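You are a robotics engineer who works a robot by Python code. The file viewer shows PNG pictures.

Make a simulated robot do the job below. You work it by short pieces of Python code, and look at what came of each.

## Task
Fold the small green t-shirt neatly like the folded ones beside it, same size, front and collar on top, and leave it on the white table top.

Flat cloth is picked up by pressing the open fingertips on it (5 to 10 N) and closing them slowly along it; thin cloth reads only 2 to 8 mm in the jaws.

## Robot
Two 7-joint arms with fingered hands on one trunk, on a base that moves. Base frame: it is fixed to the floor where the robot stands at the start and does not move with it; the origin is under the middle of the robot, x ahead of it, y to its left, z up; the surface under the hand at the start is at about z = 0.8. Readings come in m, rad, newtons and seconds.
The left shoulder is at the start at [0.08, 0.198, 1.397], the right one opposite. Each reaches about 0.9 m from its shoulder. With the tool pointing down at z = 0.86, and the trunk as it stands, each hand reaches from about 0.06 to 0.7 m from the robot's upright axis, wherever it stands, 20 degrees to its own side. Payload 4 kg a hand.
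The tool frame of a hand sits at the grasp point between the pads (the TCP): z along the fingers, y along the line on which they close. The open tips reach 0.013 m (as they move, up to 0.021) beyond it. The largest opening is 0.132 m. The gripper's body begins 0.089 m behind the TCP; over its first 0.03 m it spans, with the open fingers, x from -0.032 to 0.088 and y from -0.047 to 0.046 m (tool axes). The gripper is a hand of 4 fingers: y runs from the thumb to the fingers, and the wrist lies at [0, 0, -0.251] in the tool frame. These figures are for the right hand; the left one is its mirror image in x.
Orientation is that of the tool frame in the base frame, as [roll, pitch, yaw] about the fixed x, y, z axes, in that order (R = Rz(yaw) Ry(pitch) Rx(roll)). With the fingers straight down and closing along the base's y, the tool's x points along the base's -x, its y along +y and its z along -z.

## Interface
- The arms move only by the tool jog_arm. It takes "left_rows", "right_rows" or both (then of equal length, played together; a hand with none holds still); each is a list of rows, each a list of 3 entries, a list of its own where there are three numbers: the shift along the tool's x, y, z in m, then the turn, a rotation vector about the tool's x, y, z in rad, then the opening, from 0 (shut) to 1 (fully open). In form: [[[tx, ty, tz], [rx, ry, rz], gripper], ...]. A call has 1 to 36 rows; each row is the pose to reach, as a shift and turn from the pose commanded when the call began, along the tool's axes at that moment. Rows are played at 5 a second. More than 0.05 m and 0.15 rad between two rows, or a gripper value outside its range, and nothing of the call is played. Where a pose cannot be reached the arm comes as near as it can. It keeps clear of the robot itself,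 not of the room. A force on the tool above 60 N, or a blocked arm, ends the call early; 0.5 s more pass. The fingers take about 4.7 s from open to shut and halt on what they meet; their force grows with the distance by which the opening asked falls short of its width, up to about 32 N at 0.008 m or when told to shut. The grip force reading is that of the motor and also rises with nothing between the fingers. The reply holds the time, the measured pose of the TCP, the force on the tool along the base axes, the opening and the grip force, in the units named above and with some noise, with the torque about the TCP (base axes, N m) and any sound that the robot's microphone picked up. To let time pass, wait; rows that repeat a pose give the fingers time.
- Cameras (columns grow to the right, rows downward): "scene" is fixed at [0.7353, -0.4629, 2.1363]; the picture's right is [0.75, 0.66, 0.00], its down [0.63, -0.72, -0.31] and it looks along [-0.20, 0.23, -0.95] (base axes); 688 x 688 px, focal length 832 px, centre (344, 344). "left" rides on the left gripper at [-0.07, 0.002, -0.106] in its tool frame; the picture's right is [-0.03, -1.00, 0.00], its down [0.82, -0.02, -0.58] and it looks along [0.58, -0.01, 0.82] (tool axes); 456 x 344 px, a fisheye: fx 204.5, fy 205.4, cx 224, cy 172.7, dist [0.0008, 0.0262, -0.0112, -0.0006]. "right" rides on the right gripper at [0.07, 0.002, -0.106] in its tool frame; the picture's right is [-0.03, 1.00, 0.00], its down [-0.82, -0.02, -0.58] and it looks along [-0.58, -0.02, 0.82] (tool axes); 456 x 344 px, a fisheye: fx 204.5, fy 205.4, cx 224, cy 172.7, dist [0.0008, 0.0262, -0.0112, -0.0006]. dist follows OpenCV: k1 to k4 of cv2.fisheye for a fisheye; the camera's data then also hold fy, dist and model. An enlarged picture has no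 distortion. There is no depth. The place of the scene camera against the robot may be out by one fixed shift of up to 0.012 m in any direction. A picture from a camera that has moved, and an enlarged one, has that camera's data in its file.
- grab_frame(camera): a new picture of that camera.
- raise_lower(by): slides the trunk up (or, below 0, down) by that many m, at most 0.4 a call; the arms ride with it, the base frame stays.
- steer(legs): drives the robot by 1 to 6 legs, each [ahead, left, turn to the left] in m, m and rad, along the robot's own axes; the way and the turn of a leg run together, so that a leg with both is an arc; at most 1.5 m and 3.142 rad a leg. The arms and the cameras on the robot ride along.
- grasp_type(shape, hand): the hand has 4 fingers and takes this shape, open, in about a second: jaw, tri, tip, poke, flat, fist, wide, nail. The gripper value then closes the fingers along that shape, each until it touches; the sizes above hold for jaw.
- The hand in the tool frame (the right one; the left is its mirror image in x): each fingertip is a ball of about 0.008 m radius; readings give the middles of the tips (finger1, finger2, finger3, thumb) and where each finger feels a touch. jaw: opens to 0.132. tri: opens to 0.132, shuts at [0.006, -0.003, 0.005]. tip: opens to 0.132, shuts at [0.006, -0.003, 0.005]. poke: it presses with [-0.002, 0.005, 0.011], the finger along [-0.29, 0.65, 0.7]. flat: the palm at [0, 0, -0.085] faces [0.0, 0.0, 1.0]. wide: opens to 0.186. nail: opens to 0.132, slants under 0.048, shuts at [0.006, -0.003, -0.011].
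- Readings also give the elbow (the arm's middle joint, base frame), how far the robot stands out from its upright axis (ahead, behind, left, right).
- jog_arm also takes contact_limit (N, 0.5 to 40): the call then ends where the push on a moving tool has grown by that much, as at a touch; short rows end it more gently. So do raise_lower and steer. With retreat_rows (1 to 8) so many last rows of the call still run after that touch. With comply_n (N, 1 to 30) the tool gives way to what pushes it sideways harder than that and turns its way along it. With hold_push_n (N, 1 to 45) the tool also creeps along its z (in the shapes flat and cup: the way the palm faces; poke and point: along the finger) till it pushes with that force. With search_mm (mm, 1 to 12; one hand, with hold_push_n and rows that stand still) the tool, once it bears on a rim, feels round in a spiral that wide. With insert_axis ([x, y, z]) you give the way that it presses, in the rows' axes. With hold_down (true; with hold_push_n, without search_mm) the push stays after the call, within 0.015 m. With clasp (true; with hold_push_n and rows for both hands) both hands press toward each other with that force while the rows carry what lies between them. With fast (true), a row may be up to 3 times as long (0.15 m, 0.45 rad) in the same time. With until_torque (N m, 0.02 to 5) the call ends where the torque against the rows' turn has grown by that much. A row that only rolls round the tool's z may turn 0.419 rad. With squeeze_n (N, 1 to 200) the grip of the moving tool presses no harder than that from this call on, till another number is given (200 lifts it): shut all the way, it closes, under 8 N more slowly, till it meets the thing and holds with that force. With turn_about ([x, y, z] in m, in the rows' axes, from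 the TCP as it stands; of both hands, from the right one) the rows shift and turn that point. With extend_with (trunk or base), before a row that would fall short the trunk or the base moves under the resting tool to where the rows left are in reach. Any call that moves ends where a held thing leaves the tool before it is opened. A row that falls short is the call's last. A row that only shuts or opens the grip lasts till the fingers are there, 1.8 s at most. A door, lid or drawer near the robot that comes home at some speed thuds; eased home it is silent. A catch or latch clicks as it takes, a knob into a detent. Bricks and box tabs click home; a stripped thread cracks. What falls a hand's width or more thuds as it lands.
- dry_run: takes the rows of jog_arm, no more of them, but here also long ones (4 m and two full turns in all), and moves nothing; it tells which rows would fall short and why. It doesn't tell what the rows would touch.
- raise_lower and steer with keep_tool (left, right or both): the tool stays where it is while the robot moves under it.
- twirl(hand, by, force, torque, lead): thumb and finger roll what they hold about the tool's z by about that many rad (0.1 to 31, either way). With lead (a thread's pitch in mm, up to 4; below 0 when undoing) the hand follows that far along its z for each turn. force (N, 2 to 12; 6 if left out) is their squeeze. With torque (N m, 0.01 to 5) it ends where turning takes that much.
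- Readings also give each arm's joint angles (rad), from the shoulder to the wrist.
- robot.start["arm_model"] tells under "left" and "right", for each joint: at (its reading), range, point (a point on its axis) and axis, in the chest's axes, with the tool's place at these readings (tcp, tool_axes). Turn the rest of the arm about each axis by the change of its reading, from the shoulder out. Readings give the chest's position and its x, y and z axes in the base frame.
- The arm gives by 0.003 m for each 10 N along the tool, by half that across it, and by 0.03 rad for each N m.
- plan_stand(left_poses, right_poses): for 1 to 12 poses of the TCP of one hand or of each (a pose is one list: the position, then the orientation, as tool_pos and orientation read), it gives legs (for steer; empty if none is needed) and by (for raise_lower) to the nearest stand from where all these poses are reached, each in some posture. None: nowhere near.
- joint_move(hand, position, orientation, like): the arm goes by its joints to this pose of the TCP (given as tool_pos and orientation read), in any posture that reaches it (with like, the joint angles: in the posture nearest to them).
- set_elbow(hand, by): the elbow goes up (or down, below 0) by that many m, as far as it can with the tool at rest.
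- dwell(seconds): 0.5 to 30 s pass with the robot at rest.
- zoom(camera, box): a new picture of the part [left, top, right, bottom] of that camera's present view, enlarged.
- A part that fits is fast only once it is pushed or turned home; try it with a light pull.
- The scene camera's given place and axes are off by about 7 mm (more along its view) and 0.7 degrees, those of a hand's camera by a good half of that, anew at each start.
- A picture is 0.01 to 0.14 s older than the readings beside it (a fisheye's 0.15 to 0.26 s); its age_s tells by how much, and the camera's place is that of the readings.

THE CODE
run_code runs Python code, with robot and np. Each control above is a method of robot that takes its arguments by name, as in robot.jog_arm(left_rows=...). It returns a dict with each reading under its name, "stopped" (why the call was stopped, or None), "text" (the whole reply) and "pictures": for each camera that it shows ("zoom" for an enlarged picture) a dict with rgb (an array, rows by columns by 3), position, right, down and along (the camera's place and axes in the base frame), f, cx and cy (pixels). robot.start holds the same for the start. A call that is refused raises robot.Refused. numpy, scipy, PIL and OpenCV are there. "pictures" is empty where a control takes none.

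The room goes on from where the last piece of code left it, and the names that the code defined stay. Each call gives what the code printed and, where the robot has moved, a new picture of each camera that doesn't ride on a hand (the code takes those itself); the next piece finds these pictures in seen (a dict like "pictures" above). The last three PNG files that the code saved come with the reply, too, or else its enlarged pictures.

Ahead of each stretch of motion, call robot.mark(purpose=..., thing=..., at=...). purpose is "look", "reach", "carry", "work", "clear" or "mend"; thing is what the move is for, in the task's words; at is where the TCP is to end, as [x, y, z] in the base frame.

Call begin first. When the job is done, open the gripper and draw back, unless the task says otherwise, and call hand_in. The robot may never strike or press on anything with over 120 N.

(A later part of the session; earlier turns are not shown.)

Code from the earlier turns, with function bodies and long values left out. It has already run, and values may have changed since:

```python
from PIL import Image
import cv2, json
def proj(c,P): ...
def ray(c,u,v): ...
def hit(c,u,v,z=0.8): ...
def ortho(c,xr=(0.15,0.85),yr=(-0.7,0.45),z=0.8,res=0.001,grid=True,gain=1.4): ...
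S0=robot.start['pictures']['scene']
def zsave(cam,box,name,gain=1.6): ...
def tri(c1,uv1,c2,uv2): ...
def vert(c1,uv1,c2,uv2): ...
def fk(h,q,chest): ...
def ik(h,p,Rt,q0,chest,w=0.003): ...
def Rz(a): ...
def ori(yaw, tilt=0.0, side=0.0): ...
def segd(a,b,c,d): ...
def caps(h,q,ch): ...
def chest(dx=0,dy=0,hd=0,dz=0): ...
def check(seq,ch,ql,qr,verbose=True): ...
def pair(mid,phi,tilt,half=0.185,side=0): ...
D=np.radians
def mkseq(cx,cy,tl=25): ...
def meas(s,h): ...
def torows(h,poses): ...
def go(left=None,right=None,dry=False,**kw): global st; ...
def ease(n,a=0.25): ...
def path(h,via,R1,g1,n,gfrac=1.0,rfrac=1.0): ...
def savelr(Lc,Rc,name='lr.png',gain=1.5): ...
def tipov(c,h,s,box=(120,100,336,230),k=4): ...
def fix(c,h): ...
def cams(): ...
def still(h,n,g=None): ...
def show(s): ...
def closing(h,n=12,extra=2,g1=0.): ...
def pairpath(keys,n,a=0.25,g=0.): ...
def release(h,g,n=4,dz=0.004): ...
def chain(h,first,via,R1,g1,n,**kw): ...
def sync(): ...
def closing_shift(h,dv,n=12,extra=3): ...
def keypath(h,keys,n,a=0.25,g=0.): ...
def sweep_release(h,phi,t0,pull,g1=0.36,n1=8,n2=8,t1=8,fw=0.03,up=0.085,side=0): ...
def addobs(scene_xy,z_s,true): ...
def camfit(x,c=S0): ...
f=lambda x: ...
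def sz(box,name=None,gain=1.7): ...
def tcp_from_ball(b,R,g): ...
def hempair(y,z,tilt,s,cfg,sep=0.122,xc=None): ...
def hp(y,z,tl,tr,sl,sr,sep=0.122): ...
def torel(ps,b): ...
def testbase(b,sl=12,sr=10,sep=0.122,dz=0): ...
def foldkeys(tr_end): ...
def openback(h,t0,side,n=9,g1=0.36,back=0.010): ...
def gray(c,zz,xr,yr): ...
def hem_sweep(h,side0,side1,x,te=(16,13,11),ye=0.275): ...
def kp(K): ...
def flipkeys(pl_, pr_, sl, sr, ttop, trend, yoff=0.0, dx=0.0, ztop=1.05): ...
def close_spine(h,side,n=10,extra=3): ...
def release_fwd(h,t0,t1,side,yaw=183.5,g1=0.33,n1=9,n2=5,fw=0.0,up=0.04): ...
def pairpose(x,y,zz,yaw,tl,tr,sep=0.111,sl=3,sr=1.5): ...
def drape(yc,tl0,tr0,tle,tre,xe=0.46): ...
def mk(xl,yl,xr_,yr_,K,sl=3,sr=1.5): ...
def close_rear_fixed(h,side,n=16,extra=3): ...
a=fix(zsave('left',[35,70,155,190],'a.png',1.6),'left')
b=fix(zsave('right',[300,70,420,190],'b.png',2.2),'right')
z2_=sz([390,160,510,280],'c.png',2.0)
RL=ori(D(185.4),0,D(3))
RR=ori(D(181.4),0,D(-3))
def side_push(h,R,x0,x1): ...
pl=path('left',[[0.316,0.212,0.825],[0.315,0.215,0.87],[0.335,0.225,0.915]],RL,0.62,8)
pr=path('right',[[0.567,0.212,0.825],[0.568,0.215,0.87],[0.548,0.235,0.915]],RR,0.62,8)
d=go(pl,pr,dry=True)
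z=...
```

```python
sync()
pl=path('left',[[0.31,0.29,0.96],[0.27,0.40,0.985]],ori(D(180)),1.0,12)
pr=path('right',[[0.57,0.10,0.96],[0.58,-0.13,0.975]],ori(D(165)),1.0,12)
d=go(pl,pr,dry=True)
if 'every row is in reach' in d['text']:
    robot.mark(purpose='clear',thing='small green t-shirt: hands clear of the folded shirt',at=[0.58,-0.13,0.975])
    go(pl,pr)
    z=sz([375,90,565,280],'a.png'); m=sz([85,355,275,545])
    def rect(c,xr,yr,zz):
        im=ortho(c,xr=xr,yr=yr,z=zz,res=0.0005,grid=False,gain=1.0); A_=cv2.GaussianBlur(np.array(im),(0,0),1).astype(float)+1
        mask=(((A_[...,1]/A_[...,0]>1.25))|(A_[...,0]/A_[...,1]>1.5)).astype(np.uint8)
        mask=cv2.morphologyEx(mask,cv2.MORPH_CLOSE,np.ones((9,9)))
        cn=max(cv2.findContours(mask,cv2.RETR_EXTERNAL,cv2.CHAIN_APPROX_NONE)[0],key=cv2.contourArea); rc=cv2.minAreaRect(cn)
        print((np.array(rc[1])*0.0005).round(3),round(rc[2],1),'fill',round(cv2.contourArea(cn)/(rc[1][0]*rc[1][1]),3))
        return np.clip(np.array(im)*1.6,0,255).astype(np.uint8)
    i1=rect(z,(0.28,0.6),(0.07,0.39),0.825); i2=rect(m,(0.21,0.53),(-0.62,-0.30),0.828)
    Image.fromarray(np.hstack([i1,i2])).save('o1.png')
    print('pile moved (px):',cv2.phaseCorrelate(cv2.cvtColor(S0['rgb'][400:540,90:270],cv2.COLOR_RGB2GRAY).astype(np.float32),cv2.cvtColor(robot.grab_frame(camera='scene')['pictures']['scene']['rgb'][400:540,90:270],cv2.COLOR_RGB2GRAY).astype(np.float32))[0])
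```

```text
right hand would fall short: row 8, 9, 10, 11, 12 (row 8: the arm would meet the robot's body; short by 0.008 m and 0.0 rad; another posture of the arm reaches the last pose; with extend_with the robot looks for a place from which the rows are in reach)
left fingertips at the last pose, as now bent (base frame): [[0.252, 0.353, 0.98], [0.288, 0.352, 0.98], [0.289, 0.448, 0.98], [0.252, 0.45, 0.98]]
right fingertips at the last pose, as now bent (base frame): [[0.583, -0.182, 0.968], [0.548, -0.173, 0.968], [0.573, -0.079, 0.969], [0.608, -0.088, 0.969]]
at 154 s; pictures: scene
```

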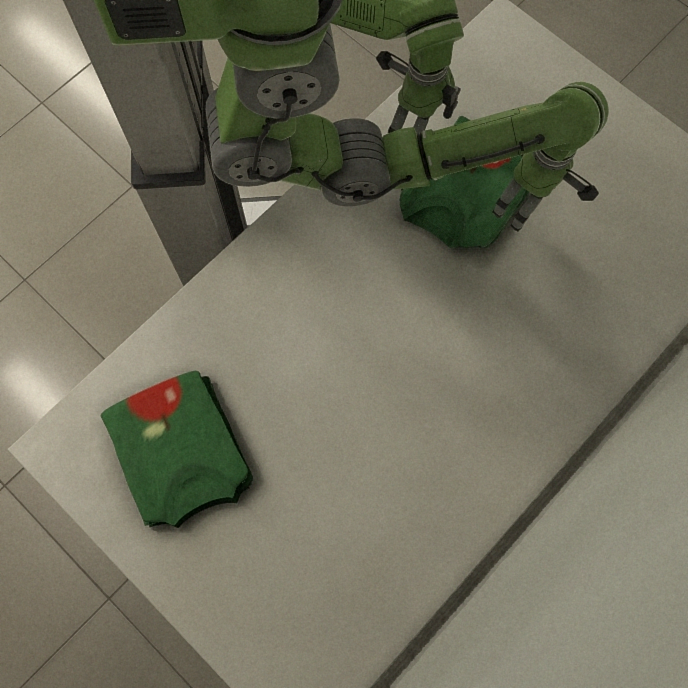

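```python
for tgt in ([0.64,-0.10,0.96],[0.66,-0.08,0.955],[0.65,-0.04,0.955]):
    pr=path('right',[[0.60,0.11,0.95],tgt],ori(D(160)),1.0,12)
    d=go(pl,pr,dry=True)
    if 'every row is in reach' in d['text']: break
def rect(c,xr,yr,zz):
    im=ortho(c,xr=xr,yr=yr,z=zz,res=0.0005,grid=False,gain=1.0); A_=cv2.GaussianBlur(np.array(im),(0,0),1).astype(float)+1
    mask=(((A_[...,1]/A_[...,0]>1.25))|(A_[...,0]/A_[...,1]>1.5)).astype(np.uint8)
    mask=cv2.morphologyEx(mask,cv2.MORPH_CLOSE,np.ones((9,9)))
    cn=max(cv2.findContours(mask,cv2.RETR_EXTERNAL,cv2.CHAIN_APPROX_NONE)[0],key=cv2.contourArea); rc=cv2.minAreaRect(cn)
    print((np.array(rc[1])*0.0005).round(3),round(rc[2],1),'fill',round(cv2.contourArea(cn)/(rc[1][0]*rc[1][1]),3))
    return np.clip(np.array(im)*1.6,0,255).astype(np.uint8)
if 'every row is in reach' in d['text']:
    robot.mark(purpose='clear',thing='small green t-shirt: hands clear of the folded shirt',at=tgt)
    go(pl,pr)
    z=sz([375,90,565,280],'a.png'); m=sz([85,355,275,545])
    i1=rect(z,(0.28,0.6),(0.07,0.39),0.825); i2=rect(m,(0.21,0.53),(-0.62,-0.30),0.828)
    Image.fromarray(np.hstack([i1[:640,:640],i2[:640,:640]])).save('o1.png')
    print('pile moved (px):',cv2.phaseCorrelate(cv2.cvtColor(S0['rgb'][400:540,90:270],cv2.COLOR_RGB2GRAY).astype(np.float32),cv2.cvtColor(robot.grab_frame(camera='scene')['pictures']['scene']['rgb'][400:540,90:270],cv2.COLOR_RGB2GRAY).astype(np.float32))[0])
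```

```text
every row is in reach
left fingertips at the last pose, as now bent (base frame): [[0.252, 0.353, 0.98], [0.288, 0.352, 0.98], [0.289, 0.448, 0.98], [0.252, 0.45, 0.98]]
right fingertips at the last pose, as now bent (base frame): [[0.638, -0.153, 0.954], [0.604, -0.14, 0.954], [0.638, -0.049, 0.954], [0.672, -0.061, 0.954]]
t 156.9 stopped None chest [0.1145, 0.0263, 1.3877]
left [0.2708 0.4007 0.9851] dcmd [0.8 0.7 0.1] drot [-0.     0.    -0.002] F [0.2, -0.4, 1.3] gap 0.1318 gf 0.1 
   tips [[-0.0186, 0.0741, 0.0053], [0.0178, 0.0742, 0.0051], [0.0179, -0.0738, 0.0054], [-0.0193, -0.0738, 0.0055]] 
   q [-0.141, -0.668, 1.185, 1.534, 1.887, 2.817, -0.326]
right [ 0.6386 -0.1013  0.9589] dcmd [-1.4 -1.3 -1.1] drot [ 0.006  0.001 -0.005] F [0.0, 1.2, -0.3] gap 0.132 gf 0.1 
   tips [[0.0178, 0.0734, 0.0048], [-0.0179, 0.074, 0.0066], [-0.0178, -0.0739, 0.0045], [0.0182, -0.0742, 0.0066]] 
   q [0.918, -0.654, 1.335, 1.218, 2.208, 2.443, -2.293]
[0.192 0.238] 85.8 fill 0.901
[0.184 0.235] 23.9 fill 0.92
pile moved (px): (-0.0413872294593034, -0.02290205662485789)
at 157 s; pictures: scene, a.png, o1.png
```

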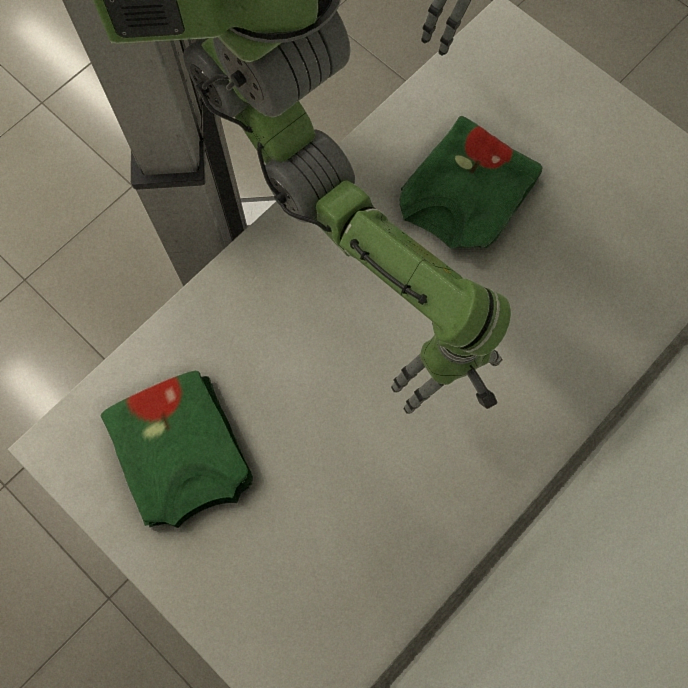

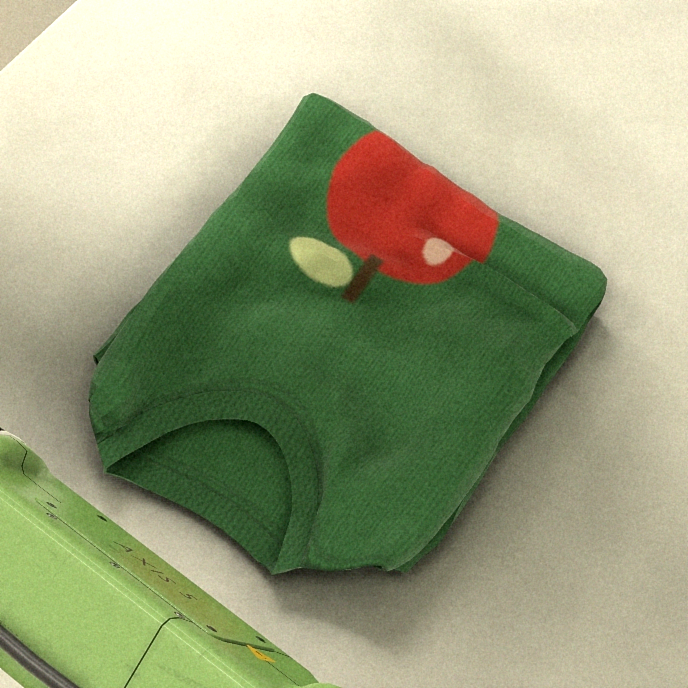

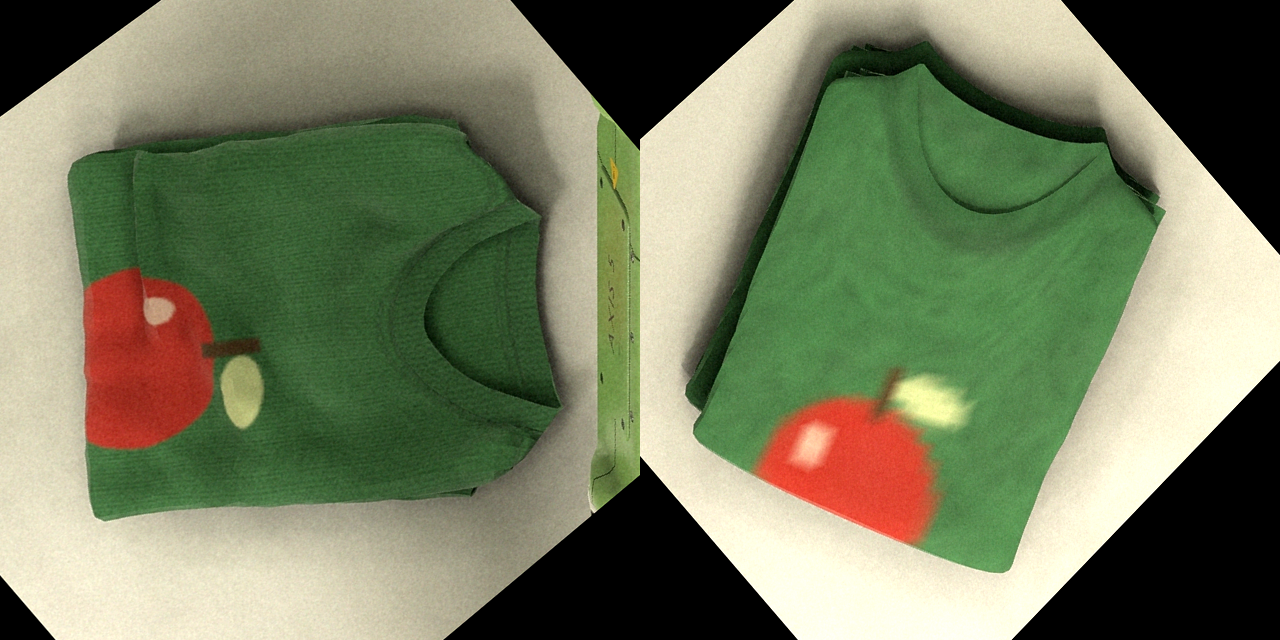

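Request:
hand_in()

```text
Handed in.
```

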